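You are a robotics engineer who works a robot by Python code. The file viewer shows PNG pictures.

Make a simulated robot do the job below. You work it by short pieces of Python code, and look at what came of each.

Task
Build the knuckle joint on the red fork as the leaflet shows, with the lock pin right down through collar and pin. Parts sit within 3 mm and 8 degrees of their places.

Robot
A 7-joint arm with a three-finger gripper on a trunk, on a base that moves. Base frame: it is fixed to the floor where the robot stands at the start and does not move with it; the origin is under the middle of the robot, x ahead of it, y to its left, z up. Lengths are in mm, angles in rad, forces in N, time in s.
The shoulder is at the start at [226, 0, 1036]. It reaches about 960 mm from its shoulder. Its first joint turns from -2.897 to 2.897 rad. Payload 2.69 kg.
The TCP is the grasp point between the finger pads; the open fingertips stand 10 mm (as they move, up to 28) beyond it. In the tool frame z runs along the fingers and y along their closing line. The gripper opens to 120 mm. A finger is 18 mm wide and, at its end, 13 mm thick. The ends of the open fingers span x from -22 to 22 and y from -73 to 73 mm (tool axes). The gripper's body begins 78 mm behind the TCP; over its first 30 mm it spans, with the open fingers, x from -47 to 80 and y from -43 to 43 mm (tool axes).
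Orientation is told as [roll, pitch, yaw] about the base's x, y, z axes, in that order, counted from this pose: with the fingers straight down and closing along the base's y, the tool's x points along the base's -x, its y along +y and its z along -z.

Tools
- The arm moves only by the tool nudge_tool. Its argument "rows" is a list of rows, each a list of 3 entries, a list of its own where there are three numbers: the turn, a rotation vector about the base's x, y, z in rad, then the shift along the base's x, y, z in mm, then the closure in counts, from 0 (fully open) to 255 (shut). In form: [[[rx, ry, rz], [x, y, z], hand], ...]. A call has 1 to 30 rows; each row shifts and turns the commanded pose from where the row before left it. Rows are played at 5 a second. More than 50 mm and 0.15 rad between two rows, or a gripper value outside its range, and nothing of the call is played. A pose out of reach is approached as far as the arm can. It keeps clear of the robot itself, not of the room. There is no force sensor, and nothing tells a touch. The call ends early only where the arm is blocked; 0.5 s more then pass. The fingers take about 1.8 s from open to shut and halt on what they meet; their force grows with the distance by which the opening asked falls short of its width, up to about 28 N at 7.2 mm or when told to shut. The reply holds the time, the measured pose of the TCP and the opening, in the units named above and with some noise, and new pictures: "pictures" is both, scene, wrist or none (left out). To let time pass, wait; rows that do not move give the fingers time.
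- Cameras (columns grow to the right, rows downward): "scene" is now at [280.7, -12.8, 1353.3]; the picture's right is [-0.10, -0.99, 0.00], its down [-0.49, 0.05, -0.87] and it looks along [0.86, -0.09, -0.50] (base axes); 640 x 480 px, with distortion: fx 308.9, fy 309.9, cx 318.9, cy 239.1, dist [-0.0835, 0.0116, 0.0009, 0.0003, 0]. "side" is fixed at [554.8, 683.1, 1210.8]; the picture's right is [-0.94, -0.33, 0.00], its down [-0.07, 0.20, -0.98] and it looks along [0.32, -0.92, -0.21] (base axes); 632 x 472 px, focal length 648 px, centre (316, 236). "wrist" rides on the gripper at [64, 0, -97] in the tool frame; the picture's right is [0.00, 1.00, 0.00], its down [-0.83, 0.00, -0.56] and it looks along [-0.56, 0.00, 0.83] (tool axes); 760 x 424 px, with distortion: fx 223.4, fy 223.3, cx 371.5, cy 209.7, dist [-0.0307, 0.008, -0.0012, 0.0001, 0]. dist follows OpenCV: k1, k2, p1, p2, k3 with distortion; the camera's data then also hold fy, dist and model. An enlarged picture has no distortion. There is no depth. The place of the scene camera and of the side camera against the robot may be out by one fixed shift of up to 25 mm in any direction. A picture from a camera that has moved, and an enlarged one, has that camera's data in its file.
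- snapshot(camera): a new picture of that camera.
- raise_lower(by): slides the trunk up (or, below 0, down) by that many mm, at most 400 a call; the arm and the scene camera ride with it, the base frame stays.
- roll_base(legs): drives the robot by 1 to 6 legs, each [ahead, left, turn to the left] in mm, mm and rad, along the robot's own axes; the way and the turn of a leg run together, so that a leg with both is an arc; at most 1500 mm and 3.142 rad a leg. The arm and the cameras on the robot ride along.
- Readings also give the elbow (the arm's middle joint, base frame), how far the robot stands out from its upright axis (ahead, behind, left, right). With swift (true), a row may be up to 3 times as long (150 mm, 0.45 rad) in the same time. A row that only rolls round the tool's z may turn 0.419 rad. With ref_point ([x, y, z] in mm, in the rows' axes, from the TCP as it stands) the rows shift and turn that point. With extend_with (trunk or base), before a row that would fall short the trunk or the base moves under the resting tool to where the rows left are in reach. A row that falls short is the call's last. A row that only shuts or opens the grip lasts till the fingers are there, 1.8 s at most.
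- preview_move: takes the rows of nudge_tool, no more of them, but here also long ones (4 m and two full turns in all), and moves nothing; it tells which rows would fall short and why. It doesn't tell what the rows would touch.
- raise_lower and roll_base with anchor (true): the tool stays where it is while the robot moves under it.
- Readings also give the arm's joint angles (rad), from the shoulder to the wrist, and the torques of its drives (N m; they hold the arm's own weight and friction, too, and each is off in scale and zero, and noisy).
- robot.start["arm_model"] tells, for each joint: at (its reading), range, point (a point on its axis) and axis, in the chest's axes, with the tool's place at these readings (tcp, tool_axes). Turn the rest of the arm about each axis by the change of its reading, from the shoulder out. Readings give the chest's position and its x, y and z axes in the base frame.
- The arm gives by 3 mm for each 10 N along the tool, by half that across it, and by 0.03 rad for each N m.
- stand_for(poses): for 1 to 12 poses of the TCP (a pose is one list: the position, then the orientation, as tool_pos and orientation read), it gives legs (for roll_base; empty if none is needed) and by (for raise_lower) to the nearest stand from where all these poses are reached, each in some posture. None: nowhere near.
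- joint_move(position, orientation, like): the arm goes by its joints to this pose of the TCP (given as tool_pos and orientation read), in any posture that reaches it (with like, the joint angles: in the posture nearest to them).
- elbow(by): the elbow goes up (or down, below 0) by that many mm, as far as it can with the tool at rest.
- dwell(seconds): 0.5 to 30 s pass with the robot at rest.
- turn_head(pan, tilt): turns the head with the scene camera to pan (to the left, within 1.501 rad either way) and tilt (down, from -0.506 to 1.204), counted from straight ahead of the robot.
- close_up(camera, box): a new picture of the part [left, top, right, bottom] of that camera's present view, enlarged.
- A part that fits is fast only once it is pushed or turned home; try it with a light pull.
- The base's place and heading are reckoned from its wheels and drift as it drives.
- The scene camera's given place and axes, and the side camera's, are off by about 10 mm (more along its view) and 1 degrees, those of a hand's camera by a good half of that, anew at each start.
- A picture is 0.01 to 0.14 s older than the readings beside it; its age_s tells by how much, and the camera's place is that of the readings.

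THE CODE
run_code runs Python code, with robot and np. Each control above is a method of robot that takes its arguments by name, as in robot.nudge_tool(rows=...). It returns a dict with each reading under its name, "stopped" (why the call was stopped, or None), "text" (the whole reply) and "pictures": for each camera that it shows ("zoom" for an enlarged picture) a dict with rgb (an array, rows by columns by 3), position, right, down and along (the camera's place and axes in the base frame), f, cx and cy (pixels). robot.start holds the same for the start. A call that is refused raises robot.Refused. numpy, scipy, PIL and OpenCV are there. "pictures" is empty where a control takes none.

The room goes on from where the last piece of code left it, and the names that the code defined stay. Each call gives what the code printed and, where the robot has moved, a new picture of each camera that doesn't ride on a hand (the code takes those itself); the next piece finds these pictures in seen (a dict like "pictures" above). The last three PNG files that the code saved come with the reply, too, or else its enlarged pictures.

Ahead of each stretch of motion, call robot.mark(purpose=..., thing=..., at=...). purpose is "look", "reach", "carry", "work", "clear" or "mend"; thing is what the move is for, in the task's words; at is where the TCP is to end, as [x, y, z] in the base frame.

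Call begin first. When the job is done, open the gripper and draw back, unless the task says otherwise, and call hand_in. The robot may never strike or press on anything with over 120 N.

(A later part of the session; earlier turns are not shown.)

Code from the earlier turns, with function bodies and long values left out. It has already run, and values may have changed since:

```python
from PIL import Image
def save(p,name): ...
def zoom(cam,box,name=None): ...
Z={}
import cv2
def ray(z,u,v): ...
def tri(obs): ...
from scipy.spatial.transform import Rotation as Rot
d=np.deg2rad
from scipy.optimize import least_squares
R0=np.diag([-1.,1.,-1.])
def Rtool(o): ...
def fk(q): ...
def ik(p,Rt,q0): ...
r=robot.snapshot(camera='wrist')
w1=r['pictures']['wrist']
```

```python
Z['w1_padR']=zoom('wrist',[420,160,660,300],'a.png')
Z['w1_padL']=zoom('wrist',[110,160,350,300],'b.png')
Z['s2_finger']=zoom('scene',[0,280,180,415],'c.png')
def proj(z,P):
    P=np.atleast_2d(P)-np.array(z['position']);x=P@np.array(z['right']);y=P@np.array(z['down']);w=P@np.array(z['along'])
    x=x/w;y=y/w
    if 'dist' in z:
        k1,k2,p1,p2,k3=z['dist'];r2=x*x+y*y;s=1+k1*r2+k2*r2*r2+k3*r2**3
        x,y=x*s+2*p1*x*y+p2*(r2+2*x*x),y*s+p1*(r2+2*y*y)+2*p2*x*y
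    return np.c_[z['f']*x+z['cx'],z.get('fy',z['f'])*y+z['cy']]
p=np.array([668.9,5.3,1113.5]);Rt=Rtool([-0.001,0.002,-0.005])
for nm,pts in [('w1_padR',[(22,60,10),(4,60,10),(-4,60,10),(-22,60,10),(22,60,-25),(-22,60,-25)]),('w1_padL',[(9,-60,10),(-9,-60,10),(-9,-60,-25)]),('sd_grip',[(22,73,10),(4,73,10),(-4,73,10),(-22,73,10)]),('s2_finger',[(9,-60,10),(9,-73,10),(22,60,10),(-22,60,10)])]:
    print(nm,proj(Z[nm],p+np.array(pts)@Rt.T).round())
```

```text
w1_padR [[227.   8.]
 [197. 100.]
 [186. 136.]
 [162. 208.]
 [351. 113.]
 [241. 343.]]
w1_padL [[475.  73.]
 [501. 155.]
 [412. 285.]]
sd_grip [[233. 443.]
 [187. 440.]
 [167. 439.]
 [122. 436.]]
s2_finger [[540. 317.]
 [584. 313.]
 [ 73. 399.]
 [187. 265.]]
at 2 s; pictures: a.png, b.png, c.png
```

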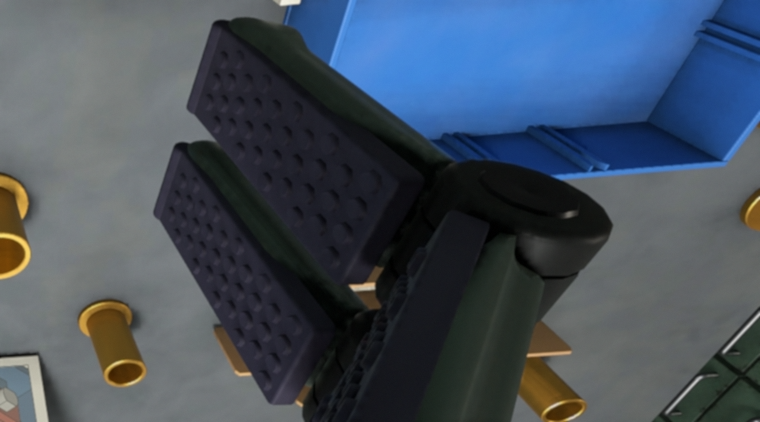

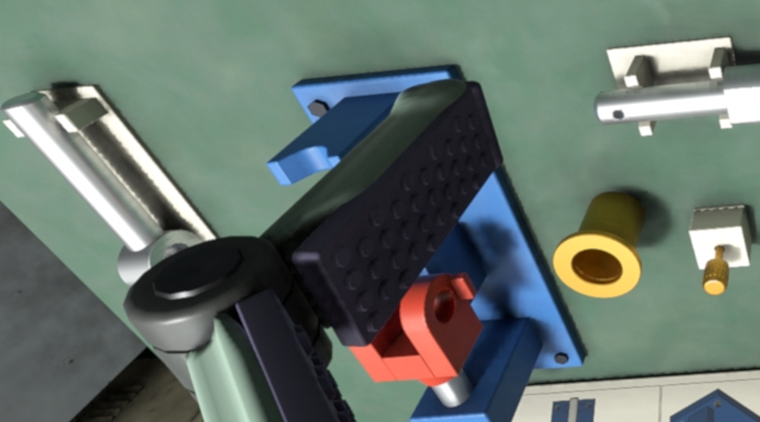

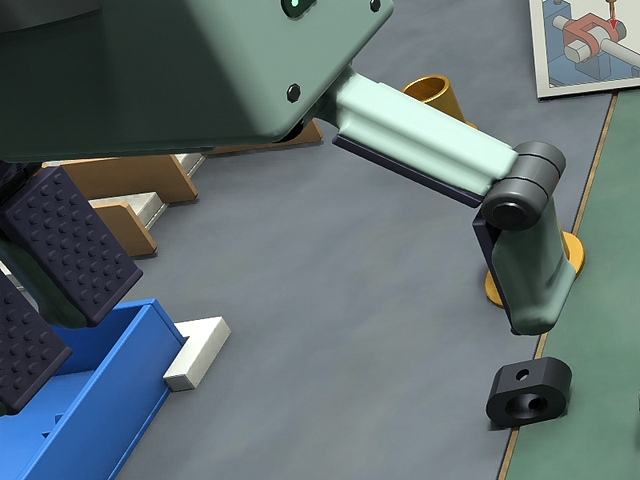

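```python
OBS={
'boltL':[('sc_fork',131,59),('sd_fork',19,118),('s2_fork',185,56),('w1_fork',429,361)],
'boltR':[('sc_fork',250,48),('sd_fork',62,87),('s2_fork',289,44),('w1_fork',334,368)],
'forkRL':[('sc_fork',176,175),('sd_fork',230,148),('s2_fork',188,180),('w1_fork',386,255)],
'forkRR':[('sc_fork',365,158),('sd_fork',285,99),('s2_fork',356,159),('w1_fork',236,265)],
'slotL':[('sc_fork',257,211),('s2_fork',247,218),('w1_fork',316,217)],
'slotR':[('sc_fork',344,203),('sd_fork',346,117),('s2_fork',325,209),('w1_fork',248,221)],
'holeL':[('sc_fork',222,322),('sd_fork',385,231),('w1_fork',363,126)],
'pbFL':[('sc_fix',302,408),('sd_fix',551,327),('s2_fix',267,414)],
'pbFR':[('sc_fix',438,390),('s2_fix',403,389),('w1_padL',318,108)],
'pbBL':[('sc_fix',158,151),('sd_fix',63,291),('s2_fork',122,196),('w1_fork',578,223)],
'colhole':[('sc_col',306,187),('sd_col',315,132),('s2_col',296,177),('w1_pin',642,254)],
'colFL':[('sc_col',249,225),('sd_col',348,162),('s2_col',205,242),('w1_pin',679,227)],
'colFR':[('sc_col',370,208),('sd_col',367,111),('s2_col',364,209),('w1_pin',603,235)],
'colBL':[('sc_col',246,168),('sd_col',262,155),('s2_col',231,146),('w1_pin',682,273)],
'colBR':[('sc_col',361,150),('sd_col',285,104),('s2_col',386,113),('w1_pin',607,282)],
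'pinhole':[('sc_pin',492,136),('sd_pin',372,60),('s2_pin',509,144),('w1_pin',109,257)],
'phFL':[('sc_pin',93,215),('sd_pin',364,164),('s2_pin',66,260),('w1_pin',401,201)],
'phBL':[('sc_pin',79,143),('sd_pin',279,160),('s2_pin',86,162),('w1_pin',412,270)],
'phFR':[('sc_pin',199,203),('sd_pin',374,134),('s2_pin',180,243),('w1_pin',326,205)],
'phBR':[('sc_pin',182,130),('sd_pin',295,129),('s2_pin',192,143),('w1_pin',337,277)],
'locktop':[('sc_lock',167,122),('sd_fix',185,324),('s2_lock',134,127),('w1_lock',453,306)],
'lbFL':[('sc_lock',106,303),('s2_lock',68,316),('w1_lock',507,184),('sd_fix',221,424)],
'lbFR':[('sc_lock',257,286),('s2_lock',231,291),('w1_lock',403,194),('sd_fix',243,392)],
'lbBL':[('sc_lock',83,211),('s2_lock',80,194),('w1_lock',523,263),('sd_fix',136,417)],
'lbBR':[('sc_lock',229,196),('s2_lock',237,172),('sd_fix',163,386)],
'bushtop':[('sc_lock',495,159),('sd_fix',279,286),('s2_lock',471,166),('w1_lock',217,265)],
'eyeL':[('sc_rod',205,129),('sd_rod',138,192),('s2_rod',182,91)],
'rodend':[('sc_rod',461,355),('s2_rod',402,387)],
'trBL':[('sc_rod',135,141),('s2_rod',124,89),('sd_rod',58,261)],
'trFL':[('sc_rod',375,402),('s2_rod',317,425),('sd_rod',532,290)],
'trFR':[('sc_rod',491,386),('s2_rod',438,402),('sd_rod',544,249)],
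}
# tool-fixed points: (view, pose key, tool point, u, v, sigma px)
POSE={'w1':(np.array([668.9,5.3,1113.5]),Rtool([-0.001,0.002,-0.005]))}
TOBS=[('w1_padR','w1',(22,60,10),216,20,3),('w1_padR','w1',(4,60,10),186,109,3),('w1_padR','w1',(-4,60,10),175,143,3),('w1_padR','w1',(-22,60,10),152,213,3),
('w1_padL','w1',(9,-60,10),479,82,3),('w1_padL','w1',(-9,-60,10),504,165,3),
('sd_grip','w1',(13,70,10),267,437,3),('sd_grip','w1',(-13,70,10),200,434,3),
('s2_finger','w1',(-22,60,10),143,273,3),('s2_finger','w1',(-4,60,10),95,326,3),('s2_finger','w1',(4,60,10),73,352,3),('s2_finger','w1',(22,60,10),15,414,3),('s2_finger','w1',(9,-60,10),511,332,3)]
def camR(z): return np.c_[z['right'],z['down'],z['along']]
def orth(R):
    u,s,vt=np.linalg.svd(R);return u@vt
for k in Z:
    if k[0]=='w' or k.startswith('s2'): print(k,Z[k]['position'],Z[k]['along'],Z[k]['right'])
z=Z['w1'];print(POSE['w1'][1].T@(z['position']-POSE['w1'][0]),POSE['w1'][1].T@camR(z))
```

```text
s2_fix [ 468.3 -191.9 1353.4] [ 0.8633 -0.0931 -0.496 ] [-1.069e-01 -9.943e-01  4.000e-04]
s2_fork [ 468.3 -191.9 1353.4] [ 0.8633 -0.0931 -0.496 ] [-1.069e-01 -9.943e-01  4.000e-04]
s2_rod [ 468.3 -191.9 1353.4] [ 0.8633 -0.0931 -0.496 ] [-1.069e-01 -9.943e-01  4.000e-04]
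s2_pin [ 468.3 -191.9 1353.4] [ 0.8633 -0.0931 -0.496 ] [-1.069e-01 -9.943e-01  4.000e-04]
s2_col [ 468.3 -191.9 1353.4] [ 0.8633 -0.0931 -0.496 ] [-1.069e-01 -9.943e-01  4.000e-04]
s2_lock [ 468.3 -191.9 1353.4] [ 0.8633 -0.0931 -0.496 ] [-1.069e-01 -9.943e-01  4.000e-04]
w1 [ 605.1    5.2 1209.6] [ 5.555e-01 -2.000e-04 -8.315e-01] [ 1.e-04  1.e+00 -1.e-04]
w1_pin [ 605.1    5.2 1209.6] [ 5.555e-01 -2.000e-04 -8.315e-01] [ 1.e-04  1.e+00 -1.e-04]
w1_lock [ 605.1    5.2 1209.6] [ 5.555e-01 -2.000e-04 -8.315e-01] [ 1.e-04  1.e+00 -1.e-04]
w1_fork [ 605.1    5.2 1209.6] [ 5.555e-01 -2.000e-04 -8.315e-01] [ 1.e-04  1.e+00 -1.e-04]
w1_padR [ 605.1    5.2 1209.6] [ 5.555e-01 -2.000e-04 -8.315e-01] [ 1.e-04  1.e+00 -1.e-04]
w1_padL [ 605.1    5.2 1209.6] [ 5.555e-01 -2.000e-04 -8.315e-01] [ 1.e-04  1.e+00 -1.e-04]
s2_finger [ 468.3 -191.9 1353.4] [ 0.8633 -0.0931 -0.496 ] [-1.069e-01 -9.943e-01  4.000e-04]
[ 63.99077478  -0.51496941 -95.9717435 ] [[ 4.89977062e-03 -8.30376444e-01 -5.57155944e-01]
 [ 9.99987610e-01  3.70031753e-03  3.40787685e-03]
 [-8.90188134e-04 -5.57165845e-01  8.30384357e-01]]
at 2 s; pictures: none, as the robot has not moved
```

```python
for i in range(3):
    r=robot.snapshot(camera='wrist');z=r['pictures']['wrist'];print(list(r.keys()),z['position'],z['along'],z['right'])
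r=robot.preview_move(rows=[[[0,0,0],[0,0,0],0]]);print(r['text'],list(r.keys()))
def grp(v): return v.split('_')[0]
RAW={}
def corrected(v,par,z=None):
    z=dict(Z[v] if z is None else z);g=grp(v);R=orth(camR(z));p=np.array(z['position'],float)
    if g=='sd':
        p=p+par['sd'][:3];R=Rot.from_rotvec(par['sd'][3:]).as_matrix()@R
    elif g[0]=='s':
        p=p+par['sm'][:3];R=Rot.from_rotvec(par['sm'][3:]).as_matrix()@R
        if g in par:
            p=p+par[g][:3];R=Rot.from_rotvec(par[g][3:]).as_matrix()@R
    else:
        p=p+R@par['wm'][:3];R=R@Rot.from_rotvec(par['wm'][3:]).as_matrix()
        if g in par:
            p=p+par[g][:3];R=Rot.from_rotvec(par[g][3:]).as_matrix()@R
    z['position']=p;z['right'],z['down'],z['along']=R.T
    return z
SIG={'sd':[20]*3+[.02]*3,'sm':[20]*3+[.02]*3,'sc':[8,8,.7,.001,.001,.01],'wm':[4]*3+[.01]*3,'w1':[.6]*3+[.003]*3}
# tool pose from the camera's own reading
CT=np.array([64,0,-97.]);CR=orth(np.c_[[0,1,0],[-0.8305,0,-0.557],[-0.557,0,0.8305]])
def toolfromcam(z):
    R=orth(camR(z))@CR.T;return np.array(z['position'])-R@CT,R
PAR={};PT={}
def BA(extra=None,verbose=True):
    gs=list(SIG);ks=list(OBS)
    for g in gs: PAR.setdefault(g,np.zeros(6))
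    for k in ks:
        if k not in PT: PT[k]=tri([(corrected(a,PAR),u,v) for a,u,v in OBS[k]])[0]
    x0=np.r_[np.concatenate([PAR[g]/np.array(SIG[g]) for g in gs]),np.concatenate([PT[k] for k in ks])]
    views=set(a for k in ks for a,_,_ in OBS[k])|set(t[0] for t in TOBS)
    def un(x):
        return {g:x[6*i:6*i+6]*np.array(SIG[g]) for i,g in enumerate(gs)},{k:x[6*len(gs)+3*i:6*len(gs)+3*i+3] for i,k in enumerate(ks)}
    def f(x):
        par,pt=un(x);cz={v:corrected(v,par) for v in views};res=[x[:6*len(gs)]]
        for k in ks:
            for a,u,v in OBS[k]: res.append((proj(cz[a],pt[k])[0]-[u,v])/1.3)
        for a,pk,tp,u,v,s in TOBS:
            p,R=POSE[pk]
            if pk in par: p=p+par[pk][:3];R=Rot.from_rotvec(par[pk][3:]).as_matrix()@R
            res.append((proj(cz[a],p+R@np.array(tp))[0]-[u,v])/s)
        if extra: res.append(extra(pt))
        return np.concatenate(res)
    s=least_squares(f,x0,loss='soft_l1',f_scale=2,max_nfev=25)
    par,pt=un(s.x);PAR.update(par);PT.update(pt)
    if verbose:
        for g in gs: print(g,par[g][:3].round(1),np.rad2deg(par[g][3:]).round(2))
        for k in ks: print(k,pt[k].round(1),[(proj(corrected(a,par),pt[k])[0]-[u,v]).round().astype(int).tolist() for a,u,v in OBS[k]])
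        for a,pk,tp,u,v,sg in TOBS:
            p,R=POSE[pk];p=p+par[pk][:3];R=Rot.from_rotvec(par[pk][3:]).as_matrix()@R
            print(a,tp,(proj(corrected(a,par),p+R@np.array(tp))[0]-[u,v]).round())
POSE['w1']=toolfromcam(Z['w1'])
def level(pt):
    r=[]
    for a,b in [('boltL','boltR'),('forkRL','forkRR'),('slotL','forkRL'),('slotR','forkRL'),('pbFL','pbFR'),('pbFL','pbBL'),('trBL','trFL'),('trFL','trFR'),('colFL','colFR'),('colBL','colBR'),('colFL','colBL'),('lbFL','lbFR'),('lbFL','lbBL'),('lbBL','lbBR')]:
        r.append((pt[a][2]-pt[b][2])/0.3)
    return np.array(r)
import time;t=time.time();BA(level);print(time.time()-t)
```

```text
['stopped', 'text', 'taken', 'pictures'] [ 605.1    5.2 1209.6] [ 5.555e-01 -2.000e-04 -8.315e-01] [ 1.e-04  1.e+00 -1.e-04]
['stopped', 'text', 'taken', 'pictures'] [ 605.1    5.2 1209.6] [ 5.555e-01 -2.000e-04 -8.315e-01] [ 1.e-04  1.e+00 -1.e-04]
['stopped', 'text', 'taken', 'pictures'] [ 605.1    5.2 1209.6] [ 5.555e-01 -2.000e-04 -8.315e-01] [ 1.e-04  1.e+00 -1.e-04]
every row is in reach ['stopped', 'text', 'every row is in reach', 'pictures']
sd [ 23.5 -20.2  -5.8] [-0.02 -0.03 -0.6 ]
sm [ 6.3  5.6 -7.4] [-0.56  0.19 -0.07]
sc [ 4.9 -2.4  1.9] [-0.03 -0.12 -0.29]
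wm [ 0.3 -1.7 -1.8] [0.27 0.13 0.31]
w1 [-5.3  2.4  1.2] [ 0.24  0.08 -0.08]
boltL [ 991.2 -206.1  954.2] [[0, 1], [0, 1], [-1, 0], [-1, 2]]
boltR [ 994.7 -240.9  954.1] [[0, 0], [0, 0], [-1, 0], [0, 1]]
forkRL [ 932.3 -204.4  952. ] [[0, 1], [-2, 0], [1, 0], [0, -3]]
forkRR [ 937.1 -256.2  952. ] [[-1, -1], [0, -1], [0, 0], [0, -2]]
slotL [ 912.3 -220.4  953.6] [[0, -3], [0, 0], [0, 0]]
slotR [ 915.4 -244.1  952. ] [[0, 0], [0, -1], [1, 1], [1, -1]]
holeL [ 891.6 -207.8  933.4] [[0, 0], [0, -1], [1, -1]]
pbFL [ 784.7 -208.6  870.2] [[0, 1], [-2, 3], [0, 0]]
pbFR [ 791.3 -280.3  870.9] [[1, -1], [1, -1], [1, 2]]
pbBL [1020.4 -183.6  870.3] [[0, 0], [0, 1], [0, 1], [0, 1]]
colhole [786.3  53.8 889.8] [[0, 0], [1, 0], [0, -1], [1, 1]]
colFL [777.3  63.2 889.8] [[2, 1], [-1, 0], [-1, 0], [0, -1]]
colFR [780.3  42.1 889.6] [[-1, -1], [1, 0], [0, 0], [-1, 1]]
colBL [792.4  65.3 889.8] [[-1, 1], [1, 0], [1, -1], [0, 0]]
colBR [795.4  44.3 889.7] [[-1, 0], [0, -1], [1, 0], [1, 0]]
pinhole [781.8 -94.2 896.2] [[1, 0], [1, 0], [-1, -1], [1, 0]]
phFL [762.6 -13.3 900.7] [[1, -1], [-2, 0], [-2, 1], [-1, -1]]
phBL [784.2 -11.1 899.6] [[0, 0], [0, 0], [-1, -1], [-1, -2]]
phFR [764.7 -33.8 899.9] [[0, 0], [1, 2], [-2, 0], [-3, 1]]
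phBR [785.9 -31.6 899.8] [[-1, -1], [0, 0], [1, -1], [0, -3]]
locktop [895.6 -47.8 916.8] [[1, 0], [0, 0], [-1, 0], [0, 1]]
lbFL [874.7 -32.4 883. ] [[1, 1], [-1, 1], [0, 1], [-1, 0]]
lbFR [878.3 -66.5 882.9] [[0, -1], [-1, 0], [-1, 0], [1, 0]]
lbBL [909.3 -28.6 883. ] [[0, 0], [1, 0], [1, 0], [-1, 0]]
lbBR [912.5 -63.1 882.9] [[0, -1], [0, 0], [1, -1]]
bushtop [ 883.5 -120.8  910.2] [[0, 1], [0, -1], [0, 0], [0, 1]]
eyeL [ 902.8 -416.2  877. ] [[0, 0], [0, 0], [0, 0]]
rodend [ 790.1 -451.1  861.3] [[-2, 12], [3, -4]]
trBL [ 924.3 -403.7  857. ] [[0, -1], [-1, 0], [1, -1]]
trFL [ 781.4 -418.7  857.1] [[1, 0], [0, 1], [-1, 1]]
trFR [ 785.4 -460.6  857.1] [[1, -1], [-1, 0], [1, 1]]
w1_padR (22, 60, 10) [-4. -2.]
w1_padR (4, 60, 10) [-1. -1.]
w1_padR (-4, 60, 10) [-1. -0.]
w1_padR (-22, 60, 10) [1. 1.]
w1_padL (9, -60, 10) [-2.  6.]
w1_padL (-9, -60, 10) [-2.  2.]
sd_grip (13, 70, 10) [-5.  1.]
sd_grip (-13, 70, 10) [-7.  0.]
s2_finger (-22, 60, 10) [ 2. -1.]
s2_finger (-4, 60, 10) [ 2. -1.]
s2_finger (4, 60, 10) [ 1. -1.]
s2_finger (22, 60, 10) [3. 1.]
s2_finger (9, -60, 10) [ 8. -2.]
19.413827657699585
at 2 s; pictures: scene, side
```

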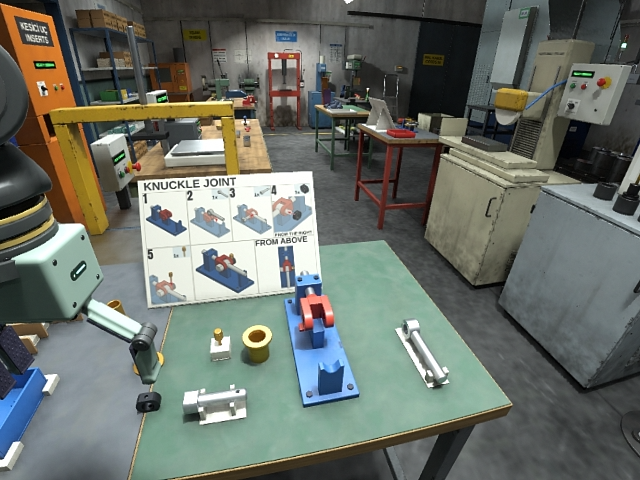

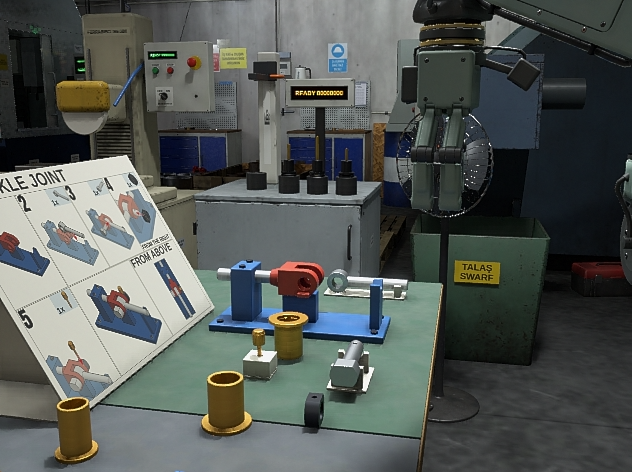

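```python
def BA(extra=None,verbose=True,show=None):
    gs=list(SIG);ks=list(OBS)
    for g in gs: PAR.setdefault(g,np.zeros(6))
    for k in ks:
        if k not in PT: PT[k]=tri([(corrected(a,PAR),u,v) for a,u,v in OBS[k]])[0]
    x0=np.r_[np.concatenate([PAR[g]/np.array(SIG[g]) for g in gs]),np.concatenate([PT[k] for k in ks])]
    byv={}
    for i,k in enumerate(ks):
        for a,u,v in OBS[k]: byv.setdefault(a,[]).append((i,u,v))
    byv={a:np.array(b) for a,b in byv.items()}
    views=set(byv)|set(t[0] for t in TOBS);n=6*len(gs);cache={}
    def un(x):
        return {g:x[6*i:6*i+6]*np.array(SIG[g]) for i,g in enumerate(gs)},x[n:].reshape(-1,3)
    def f(x):
        par,P=un(x);key=x[:n].tobytes()
        if key not in cache:
            if len(cache)>300: cache.clear()
            cz={v:corrected(v,par) for v in views};tr=[]
            for a,pk,tp,u,v,s in TOBS:
                p,R=POSE[pk]
                if pk in par: p=p+par[pk][:3];R=Rot.from_rotvec(par[pk][3:]).as_matrix()@R
                tr.append((proj(cz[a],p+R@np.array(tp))[0]-[u,v])/s)
            cache[key]=cz,np.concatenate(tr)
        cz,tr=cache[key];res=[x[:n],tr]
        for a,b in byv.items(): res.append(((proj(cz[a],P[b[:,0].astype(int)])-b[:,1:])/1.3).ravel())
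        if extra: res.append(extra(dict(zip(ks,P))))
        return np.concatenate(res)
    s=least_squares(f,x0,method='lm',max_nfev=20*len(x0))
    par,P=un(s.x);pt=dict(zip(ks,P));PAR.update(par);PT.update(pt)
    if verbose:
        print('cost',s.cost,len(s.fun))
        for g in gs: print(g,par[g][:3].round(1),np.rad2deg(par[g][3:]).round(2))
        for k in ks:
            if show is None or k in show: print(k,pt[k].round(1),[(proj(corrected(a,par),pt[k])[0]-[u,v]).round().astype(int).tolist() for a,u,v in OBS[k]])
        print((s.fun[n:n+2*len(TOBS)].reshape(-1,2)).round(1).tolist())
t=time.time();BA(level);print(time.time()-t)
```

```text
cost 35.533349477294564 296
sd [ 22.8  -4.1 -11.1] [-0.53 -0.44 -0.15]
sm [ 8.6  1.  -5.5] [-1.15 -0.42  0.32]
sc [-0.1 -1.   0.1] [-0.    0.01 -0.18]
wm [-0.1 -3.1 -2. ] [-0.39  0.31 -0.13]
w1 [-0.  0.  0.] [-0.03 -0.03  0.01]
boltL [1009.9 -211.5  953.3] [[0, 0], [1, 1], [-1, 0], [-1, 2]]
boltR [1014.  -247.2  953.3] [[0, 1], [0, 1], [0, 0], [0, 1]]
forkRL [ 949.2 -210.   951. ] [[0, 0], [0, -1], [1, -1], [0, -2]]
forkRR [ 954.9 -263.3  951. ] [[-1, 0], [0, 0], [1, 0], [0, -1]]
slotL [ 929.6 -227.   951.1] [[0, 0], [1, 0], [1, -1]]
slotR [ 932.3 -250.9  950.8] [[-1, 0], [0, -1], [1, 0], [0, 0]]
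holeL [ 908.1 -214.4  931. ] [[0, 0], [0, 0], [0, 0]]
pbFL [ 797.9 -216.   867.6] [[0, 0], [0, 0], [0, 0]]
pbFR [ 805.5 -289.   867.5] [[0, 0], [0, 1], [0, 1]]
pbBL [1040.4 -189.   867.6] [[0, 0], [0, 0], [0, 1], [0, 1]]
colhole [798.6  51.9 882.9] [[0, 0], [1, 0], [0, 0], [1, 1]]
colFL [789.3  61.4 882.8] [[2, 0], [-1, 0], [-1, 0], [0, 0]]
colFR [792.5  39.8 882.7] [[-1, -1], [1, 0], [0, 0], [0, 1]]
colBL [804.8  63.7 882.9] [[-1, 0], [1, 0], [1, 0], [0, 0]]
colBR [808.1  42.2 882.9] [[-1, 0], [0, 0], [1, 1], [1, 0]]
pinhole [794.9 -99.4 891.1] [[1, 0], [1, 0], [0, -1], [1, 0]]
phFL [774.6 -16.9 894.7] [[1, 0], [-2, 0], [-1, 1], [-1, 0]]
phBL [796.8 -14.4 893.6] [[0, 0], [0, 0], [0, -1], [0, -2]]
phFR [776.9 -37.8 894.1] [[0, 0], [1, 2], [-1, 0], [-2, 2]]
phBR [798.7 -35.3 894.1] [[-1, -1], [0, 0], [1, -1], [0, -2]]
locktop [911.1 -50.8 912.4] [[1, 0], [0, 0], [0, 0], [0, 1]]
lbFL [889.8 -35.5 877.7] [[1, 0], [-1, 0], [0, 0], [-1, 0]]
lbFR [894.  -70.4 877.6] [[0, -1], [0, 0], [0, -1], [1, 0]]
lbBL [925.3 -31.4 877.8] [[0, 0], [1, 0], [1, -1], [-1, 0]]
lbBR [929.1 -66.6 877.7] [[-1, 0], [0, 0], [0, -1]]
bushtop [ 899.3 -125.6  906.4] [[0, 1], [0, -1], [0, 0], [0, 1]]
eyeL [ 921.6 -427.7  875.6] [[0, 0], [0, 0], [0, 0]]
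rodend [ 793.7 -452.7  876.4] [[1, 0], [-1, 0]]
trBL [ 943.9 -415.3  854.8] [[0, 0], [0, 0], [0, -1]]
trFL [ 797.1 -431.   854.9] [[0, 0], [0, 1], [-1, 0]]
trFR [ 801.7 -474.1  854.9] [[0, 0], [0, 0], [0, 1]]
[[-0.4, 0.2], [0.2, -0.1], [0.2, 0.2], [0.4, 0.2], [0.1, 0.7], [0.0, -0.6], [0.1, -0.5], [-0.1, -0.6], [0.1, 0.3], [0.2, 0.2], [-0.2, 0.1], [0.3, 0.3], [0.3, 0.7]]
1.398193359375
at 2 s; pictures: none, as the robot has not moved
```

```python
from scipy.interpolate import PchipInterpolator
CMD={'p':np.array([668.9,5.3,1113.5]),'R':Rtool([0,0,-0.005]),'g':0}
LOG=[]
def plan(p1,R1=None,g=None,via=(),step=42,rstep=0.13,nmin=1,gspan=(0,0.7),rspan=(0,1),ease=True):
    p0=CMD['p'];Ra=CMD['R'];R1=Ra if R1 is None else R1;g0=CMD['g'];g=g0 if g is None else g
    W=np.array([p0]+[np.array(v,float) for v in via]+[np.array(p1,float)])
    L=np.r_[0,np.cumsum(np.linalg.norm(np.diff(W,axis=0),axis=1)+1e-6)]
    cur=PchipInterpolator(L/L[-1],W);rv=Rot.from_matrix(R1@Ra.T).as_rotvec()
    for n in range(nmin,31):
        t=np.linspace(0,1,n+1)
        s=(0.45*t+0.55*(3*t*t-2*t**3)) if ease else t
        P=cur(s);a=np.clip((s-rspan[0])/(rspan[1]-rspan[0]),0,1)
        if np.linalg.norm(np.diff(P,axis=0),axis=1).max()<=step and np.diff(a).max()*np.linalg.norm(rv)<=rstep: break
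    gg=g0+(g-g0)*np.clip((t-gspan[0])/(gspan[1]-gspan[0]),0,1)
    rows=[[(rv*(a[i+1]-a[i])).tolist(),(P[i+1]-P[i]).tolist(),int(round(gg[i+1]))] for i in range(n)]
    return rows,P[-1],R1,g
def play(rows,p=None,R=None,g=None,pictures='none'):
    global LAST
    r=robot.nudge_tool(rows=rows,pictures=pictures);LAST=r
    for rw in rows:
        CMD['p']=CMD['p']+np.array(rw[1]);CMD['R']=Rot.from_rotvec(rw[0]).as_matrix()@CMD['R'];CMD['g']=rw[2]
    LOG.append((CMD['p'].copy(),CMD['R'].copy(),r))
    print('stopped',r['stopped'],'| rows',len(rows),'| cmd',CMD['p'].round(1),np.rad2deg(Rot.from_matrix(CMD['R']@R0.T).as_euler('xyz')).round(2),'| meas',r['tool_pos'],np.rad2deg(r['orientation']).round(2),'gap',r['finger_gap'])
    print('   q',r['joint angles'],'tau',r['joint torques'],'chest',r['chest position'])
    return r
def go(*a,**k): return play(plan(*a,**k)[0])
def Ryaw(deg): return Rtool([0,0,d(deg)])
ur=np.array([np.cos(d(6.1)),np.sin(d(6.1)),0]);eye=np.array([922.8,-439.2,876.])
gp=eye-50*ur;tgt=np.array([gp[0],gp[1],965.])
rows=plan(tgt,Ryaw(6.1),g=140,via=[[790,-250,1075],[860,-410,1020]])[0]
print(len(rows),robot.preview_move(rows=rows)['text'])
robot.mark(purpose='reach',thing='eye rod',at=tgt.tolist())
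r=play(rows)
r=robot.snapshot(camera='wrist');Z['w2']=r['pictures']['wrist'];save(Z['w2'],'a.png')
```

```text
17 every row is in reach
stopped None | rows 17 | cmd [ 873.1 -444.5  965. ] [0.  0.  6.1] | meas [874.3, -445.0, 965.3] [0.23 0.06 5.79] gap 54.0
   q [-0.318, 1.913, 1.482, 1.585, 1.225, 1.655, 1.738] tau [-0.78, 16.86, -11.48, -2.54, 0.03, -0.06, -0.1] chest [314.3, -178.9, 1035.7]
at 6 s; pictures: scene, side, a.png
```

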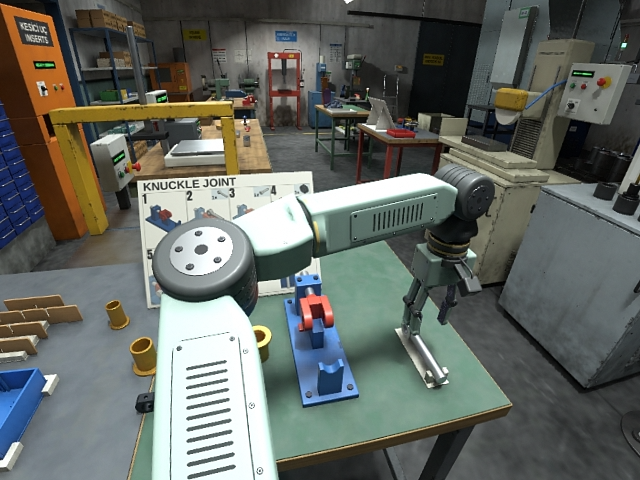

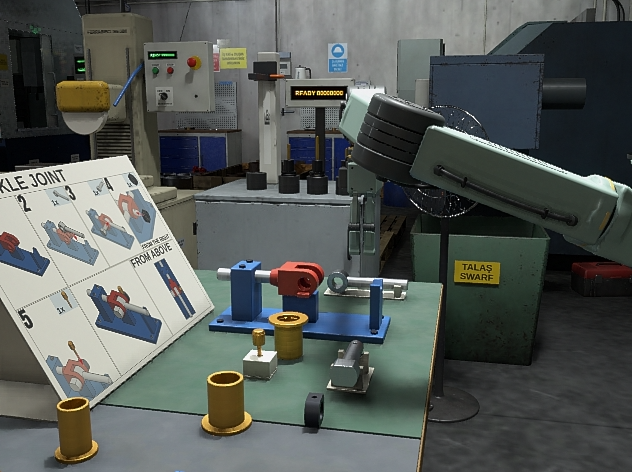

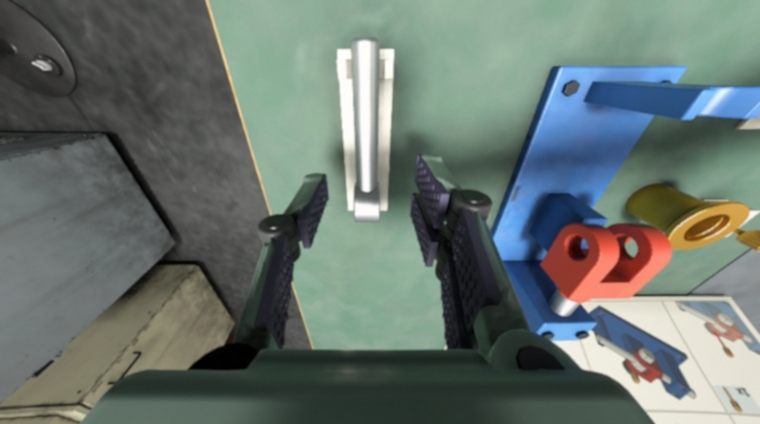

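```python
Z['w2_rod']=zoom('wrist',[280,30,460,230],'a.png')
Z['w2_fork']=zoom('wrist',[520,210,700,345],'b.png')
Z['w2_plate']=zoom('wrist',[530,50,760,150],'c.png')
print({a:b for a,b in Z['w2_rod'].items() if a!='rgb'}); print(toolfromcam(Z['w2_rod'])[0], np.rad2deg(Rot.from_matrix(toolfromcam(Z['w2_rod'])[1]@R0.T).as_euler('xyz')))
```

```text
{'position': array([ 811.8, -452.5, 1062.1]), 'right': array([-0.1041,  0.9946,  0.0036]), 'down': array([0.8278, 0.0847, 0.5547]), 'along': array([ 0.5514,  0.0606, -0.832 ]), 'f': 463.1, 'cx': 383.1, 'cy': 379.0, 'age_s': 0.036}
[ 875.14879837 -445.52507597  964.9234587 ] [0.20228006 0.15892343 5.97528471]
at 6 s; pictures: a.png, b.png, c.png
```

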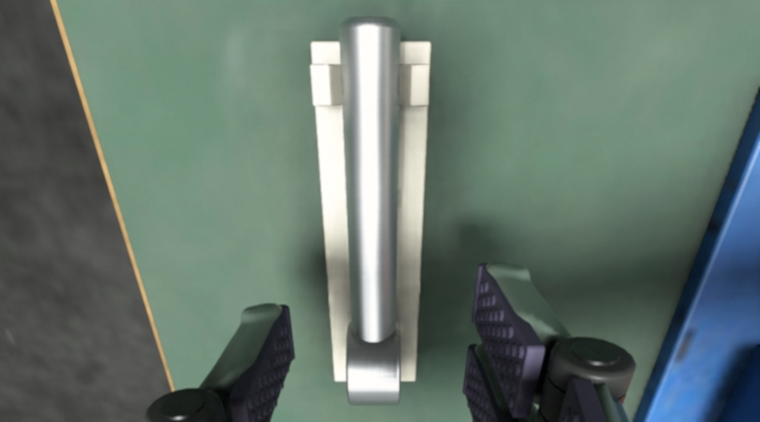

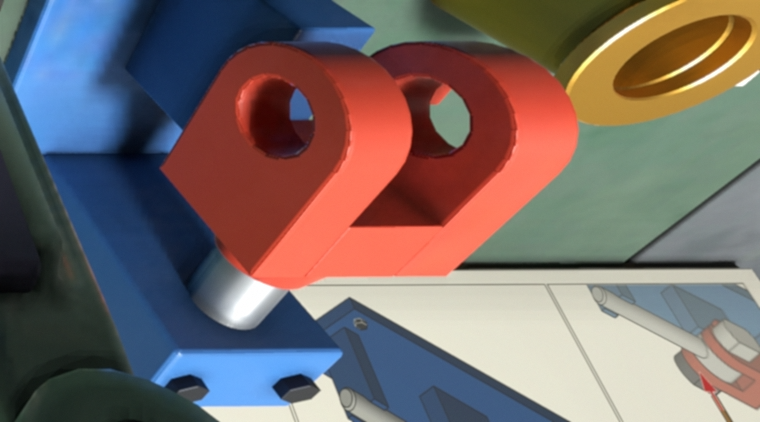

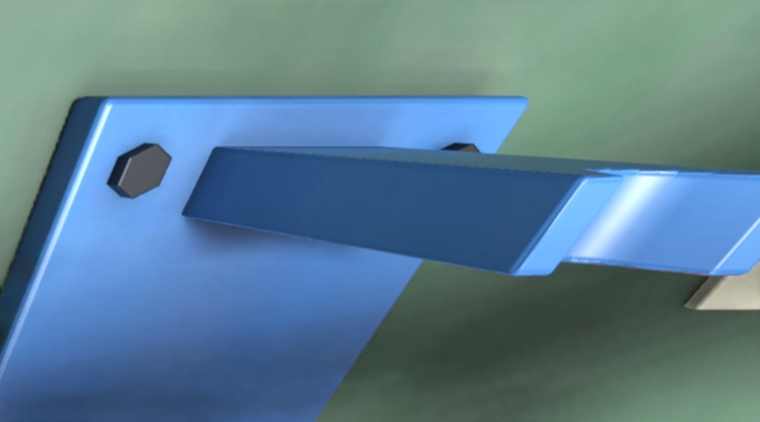

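```python
Z['w2_pads']=zoom('wrist',[270,145,480,275],'a.png')
Z['s3_grip']=zoom('scene',[385,270,485,395],'b.png')
Z['sd_grip2']=zoom('side',[310,200,420,305],'c.png')
print({a:b for a,b in Z['s3_grip'].items() if a!='rgb'})
```

```text
{'position': array([ 469. , -192.8, 1353.7]), 'right': array([-0.107 , -0.9943,  0.    ]), 'down': array([-0.4935,  0.0531, -0.8681]), 'along': array([ 0.8631, -0.0929, -0.4964]), 'f': 1127.3, 'cx': -118.3, 'cy': -112.8, 'age_s': 0.034}
at 6 s; pictures: a.png, b.png, c.png
```

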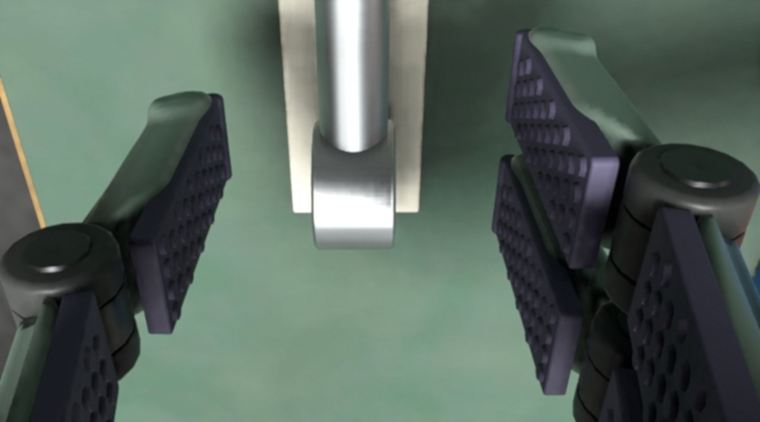

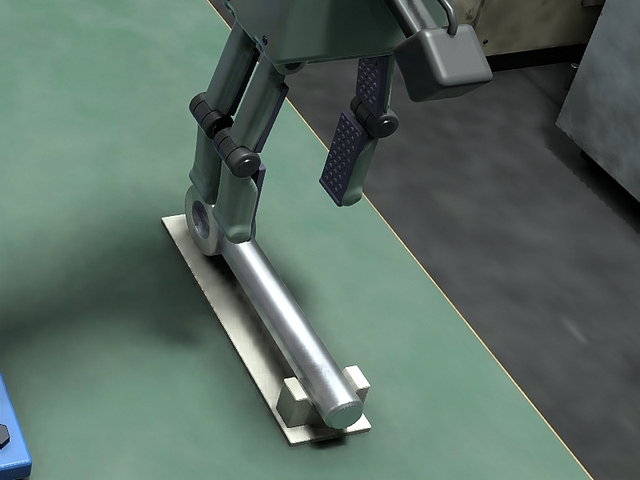

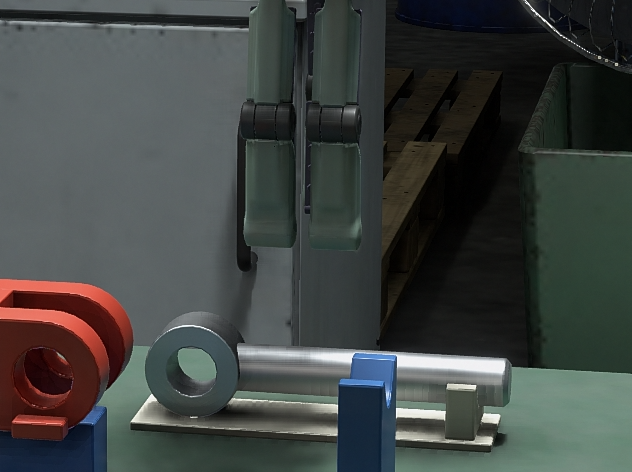

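```python
def add(view,**k):
    for n,(u,v) in k.items(): OBS.setdefault(n,[]).append((view,u,v))
add('w2_rod',trFL=(431,42),trFR=(311,42),trBL=(415,381))
add('w2_pads',trBL=(419,212))
add('w2_fork',forkRR=(251,277),forkRL=(447,275),slotR=(351,226),slotL=(443,226),boltR=(189,388),boltL=(300,388))
add('w2_plate',pbFR=(144,169))
SIG['w2']=[.6]*3+[.003]*3
POSE['w2']=toolfromcam(Z['w2_rod'])
BA(level)
def tool_of(key):
    p,R=POSE[key]
    if key in PAR: p=p+PAR[key][:3];R=Rot.from_rotvec(PAR[key][3:]).as_matrix()@R
    return p,R
def hit(view,u,v,p,n):
    o,dd=ray(corrected(view,PAR),u,v);n=np.array(n,float);return o+dd*((np.array(p)-o)@n)/(dd@n)
p,R=tool_of('w2')
for vw,u,v,y in [('w2_pads',516,32,27),('w2_pads',506,121,27),('w2_pads',501,157,27),('w2_pads',492,230,27),('w2_pads',224,96,-27),('w2_pads',232,177,-27),('w2_pads',591,157,27),('w2_pads',155,245,-27),('s3_grip',319,181,-27),('s3_grip',338,206,-27)]:
    print(vw,(R.T@(hit(vw,u,v,p+R[:,1]*y,R[:,1])-p)).round(1))
for u,v in [(268,247),(335,250)]: print((R.T@(hit('sd_grip2',u,v,p+R[:,1]*37,R[:,1])-p)).round(1))
```

```text
cost 46.77855087858765 324
sd [ 20.4   0.3 -12.7] [-0.73 -0.4   0.05]
sm [ 8.6  0.5 -2.9] [-1.42 -0.39  0.47]
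sc [-1.5 -0.6 -0.3] [ 0.01  0.04 -0.18]
wm [ 0.2 -3.2 -2.1] [-0.53  0.19 -0.25]
w1 [ 0.1 -0.1  0.1] [-0.13  0.08  0.13]
w2 [-0.2  0.1 -0.1] [ 0.06 -0.12 -0.05]
boltL [1013.5 -212.9  952.6] [[0, 1], [0, 2], [0, 0], [-1, 1], [0, 1]]
boltR [1017.8 -248.9  952.7] [[1, 1], [0, 2], [0, 0], [0, 1], [0, 3]]
forkRL [ 951.9 -211.1  951. ] [[-1, 0], [1, -2], [0, -1], [0, -1], [-1, -1]]
forkRR [ 958.2 -265.   950.9] [[-1, -1], [0, -1], [1, -1], [0, -1], [0, -2]]
slotL [ 932.4 -228.5  951. ] [[0, -1], [1, 0], [1, 0], [0, 0]]
slotR [ 935.1 -252.4  950.9] [[-1, 0], [1, -1], [0, 0], [0, 0], [-1, 0]]
holeL [ 910.9 -216.   930.6] [[0, 0], [0, 0], [0, 0]]
pbFL [ 800.1 -218.4  866.3] [[0, 0], [0, 1], [0, 0]]
pbFR [ 808.4 -292.3  866.2] [[0, 0], [1, 0], [0, 1], [1, 0]]
pbBL [1044.1 -190.4  866.4] [[0, 0], [0, 1], [0, 1], [0, 0]]
colhole [799.7  51.4 881.2] [[0, 0], [1, 0], [0, 0], [1, 1]]
colFL [790.3  61.  881.1] [[2, 0], [-1, 0], [-1, 0], [0, 0]]
colFR [793.6  39.3 881. ] [[-1, -1], [1, 0], [0, 0], [0, 1]]
colBL [805.8  63.3 881.1] [[-1, 0], [1, 0], [1, 0], [0, 0]]
colBR [809.3  41.8 881.2] [[-1, 0], [0, 0], [1, 1], [1, 0]]
pinhole [ 796.4 -100.7  890.1] [[0, 1], [1, 0], [0, -1], [0, 0]]
phFL [775.7 -17.7 893.4] [[1, 0], [-2, -1], [-1, 1], [-1, 0]]
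phBL [798.  -15.2 892.3] [[0, 0], [0, 0], [0, -1], [0, -2]]
phFR [778.1 -38.7 892.8] [[0, 0], [1, 2], [-1, 0], [-3, 2]]
phBR [800.1 -36.2 892.8] [[-1, -1], [0, 0], [1, -1], [0, -2]]
locktop [913.3 -51.4 911.2] [[1, 0], [0, 0], [0, 0], [0, 1]]
lbFL [891.7 -36.2 876.3] [[1, 0], [-1, 0], [-1, 0], [-1, 0]]
lbFR [896.1 -71.3 876.2] [[0, -1], [0, 0], [0, -1], [0, 0]]
lbBL [927.5 -31.9 876.3] [[0, 0], [1, 0], [1, -1], [0, 0]]
lbBR [931.5 -67.4 876.3] [[-1, 0], [0, 0], [0, -1]]
bushtop [ 901.6 -126.7  905.4] [[0, 1], [0, -1], [0, 0], [0, 1]]
eyeL [ 925.2 -431.1  875.5] [[0, 0], [0, 0], [0, 0]]
rodend [ 796.1 -456.4  876.9] [[1, 0], [-1, 0]]
trBL [ 947.7 -418.6  854.6] [[0, 0], [0, 0], [0, -1], [1, -1], [0, 0]]
trFL [ 799.8 -435.   854.7] [[0, 1], [0, 1], [-1, -1], [0, 0]]
trFR [ 804.6 -478.3  854.9] [[0, 0], [0, 0], [0, 1], [0, 0]]
[[-0.4, 0.4], [0.2, 0.2], [0.1, 0.4], [0.3, 0.4], [0.2, 0.6], [0.1, -0.8], [0.2, -0.7], [0.2, -0.7], [0.1, 0.5], [0.2, 0.3], [-0.1, 0.1], [0.4, 0.3], [-0.1, 1.1]]
w2_pads [21.2 27.  27.2]
w2_pads [ 3.9 27.  26.2]
w2_pads [-4.3 27.  26.6]
w2_pads [-22.   27.   26.3]
w2_pads [  7.9 -27.   28.3]
w2_pads [ -9.4 -27.   26.8]
w2_pads [ 24.6  27.  -23. ]
w2_pads [ 11.3 -27.  -23.2]
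s3_grip [-10.3 -27.   26.9]
s3_grip [  7.7 -27.   26.9]
[-14.9  37.   28.5]
[12.  37.  28.4]
at 6 s; pictures: none, as the robot has not moved
```

```python
from scipy.ndimage import map_coordinates, gaussian_filter
def circ(c,e1,e2,r,a0=0,a1=360,n=48):
    a=np.deg2rad(np.linspace(a0,a1,n));return np.array(c,float)+r*(np.outer(np.cos(a),e1)+np.outer(np.sin(a),e2))
def seg(a,b,n=10): return np.array(a,float)+np.outer(np.linspace(0,1,n),np.array(b,float)-np.array(a,float))
def sil(cam,a,b,r,n=10):
    a=np.array(a,float);b=np.array(b,float);ax=(b-a)/np.linalg.norm(b-a);w=cam-a;w=w-ax*(w@ax);D=np.linalg.norm(w);w=w/D;s=np.cross(ax,w)
    c=r/D;return [seg(a+r*(c*w+sg*np.sqrt(1-c*c)*s),b+r*(c*w+sg*np.sqrt(1-c*c)*s),n) for sg in (1,-1)]
def overlay(z,curves,name,crop=None,k=2,col=(0,255,255)):
    im=np.asarray(z['rgb']).astype('uint8');x0=y0=0
    if crop: x0,y0,x1,y1=crop;im=im[y0:y1,x0:x1]
    im=cv2.resize(im,None,fx=k,fy=k,interpolation=cv2.INTER_CUBIC)
    for c in curves:
        uv=(proj(z,c)-[x0,y0]+0.5)*k-0.5
        cv2.polylines(im,[np.round(uv*16).astype(np.int32)],False,col,1,cv2.LINE_AA,4)
    if name: Image.fromarray(im).save(name)
    return im
def frame(p,yaw,pitch=0,roll=0): return np.array(p,float),Rot.from_euler('xyz',[d(roll),d(pitch),d(yaw)]).as_matrix()
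def W(F,c): return F[0]+np.array(c)@F[1].T
def loc(F,p): return (np.array(p)-F[0])@F[1]
EX,EY,EZ=np.eye(3)
# generic fit of hand-picked edge points to model curves
def pdist(z,curve,uv):
    q=proj(z,curve);a=q[:-1];b=q[1:];ab=b-a;t=np.clip(((uv-a)*ab).sum(1)/((ab*ab).sum(1)+1e-12),0,1)
    dd=uv-(a+ab*t[:,None]);i=np.argmin((dd*dd).sum(1));nn=np.array([-ab[i,1],ab[i,0]])/np.linalg.norm(ab[i]);return dd[i]@nn
DIM=dict(fw=27.1,sw=12.1,fr=20.3,fh=10.7,fb=41.5,fs=22.7,er=19,ew=11.5,eh=10.7,rr=9.3,rl=131)
def forkmodel(F,D=DIM):
    o={}
    for nm,y in [('L',D['fw']),('l',D['sw']),('r',-D['sw']),('R',-D['fw'])]:
        b=D['fb'] if nm in 'LR' else D['fs']
        o['arc'+nm]=circ([0,y,0],EX,EZ,D['fr'],90,270);o['hole'+nm]=circ([0,y,0],EX,EZ,D['fh'])
        o['top'+nm]=seg([0,y,D['fr']],[b,y,D['fr']]);o['bot'+nm]=seg([0,y,-D['fr']],[b,y,-D['fr']]);o['back'+nm]=seg([b,y,D['fr']],[b,y,-D['fr']])
    o['rear']=seg([D['fb'],D['fw'],D['fr']],[D['fb'],-D['fw'],D['fr']]);o['slot']=seg([D['fs'],D['sw'],D['fr']],[D['fs'],-D['sw'],D['fr']])
    return {k:W(F,c) for k,c in o.items()}
def rodmodel(F,cam,D=DIM):
    o={};c=loc(F,cam)
    for nm,y in [('L',D['ew']),('R',-D['ew'])]:
        o['eye'+nm]=circ([0,y,0],EX,EZ,D['er']);o['hole'+nm]=circ([0,y,0],EX,EZ,D['eh'])
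    o['s1'],o['s2']=sil(c,[-22,0,0],[-D['rl']+3,0,0],D['rr']);o['e1'],o['e2']=sil(c,[0,D['ew']-1,0],[0,-D['ew']+1,0],D['er'])
    o['end']=circ([-D['rl'],0,0],EY,EZ,D['rr']-1.5)
    return {k:W(F,c) for k,c in o.items()}
vv=np.array([-np.sin(d(6.55)),np.cos(d(6.55)),0])
FF=frame(PT['holeL']-27.1*vv,6.55);FR=frame([926.5,-442.6,875.8],6.05)
def mosaic(ims,name,cols=2):
    h=max(i.shape[0] for i in ims);w=max(i.shape[1] for i in ims);rows=(len(ims)+cols-1)//cols
    M=np.zeros((h*rows,w*cols,3),'uint8')
    for n,i in enumerate(ims): M[(n//cols)*h:(n//cols)*h+i.shape[0],(n%cols)*w:(n%cols)*w+i.shape[1]]=i
    Image.fromarray(M).save(name)
cz=lambda v:corrected(v,PAR)
mosaic([overlay(cz(v),forkmodel(FF).values(),None,c) for v,c in [('sd_fork',(210,70,530,330)),('w2_fork',(150,30,590,300)),('s2_fork',(160,140,430,400)),('sc_fork',(150,140,470,410))]],'a.png')
mosaic([overlay(cz(v),rodmodel(FR,cz(v)['position']).values(),None,c,k) for v,c,k in [('sd_rod',(60,90,580,280),1.5),('w2_rod',(270,0,480,420),1.5),('s2_rod',(130,10,450,430),1.5),('w2_pads',(260,0,450,270),2)]],'b.png')
```

```text
at 6 s; pictures: a.png, b.png
```

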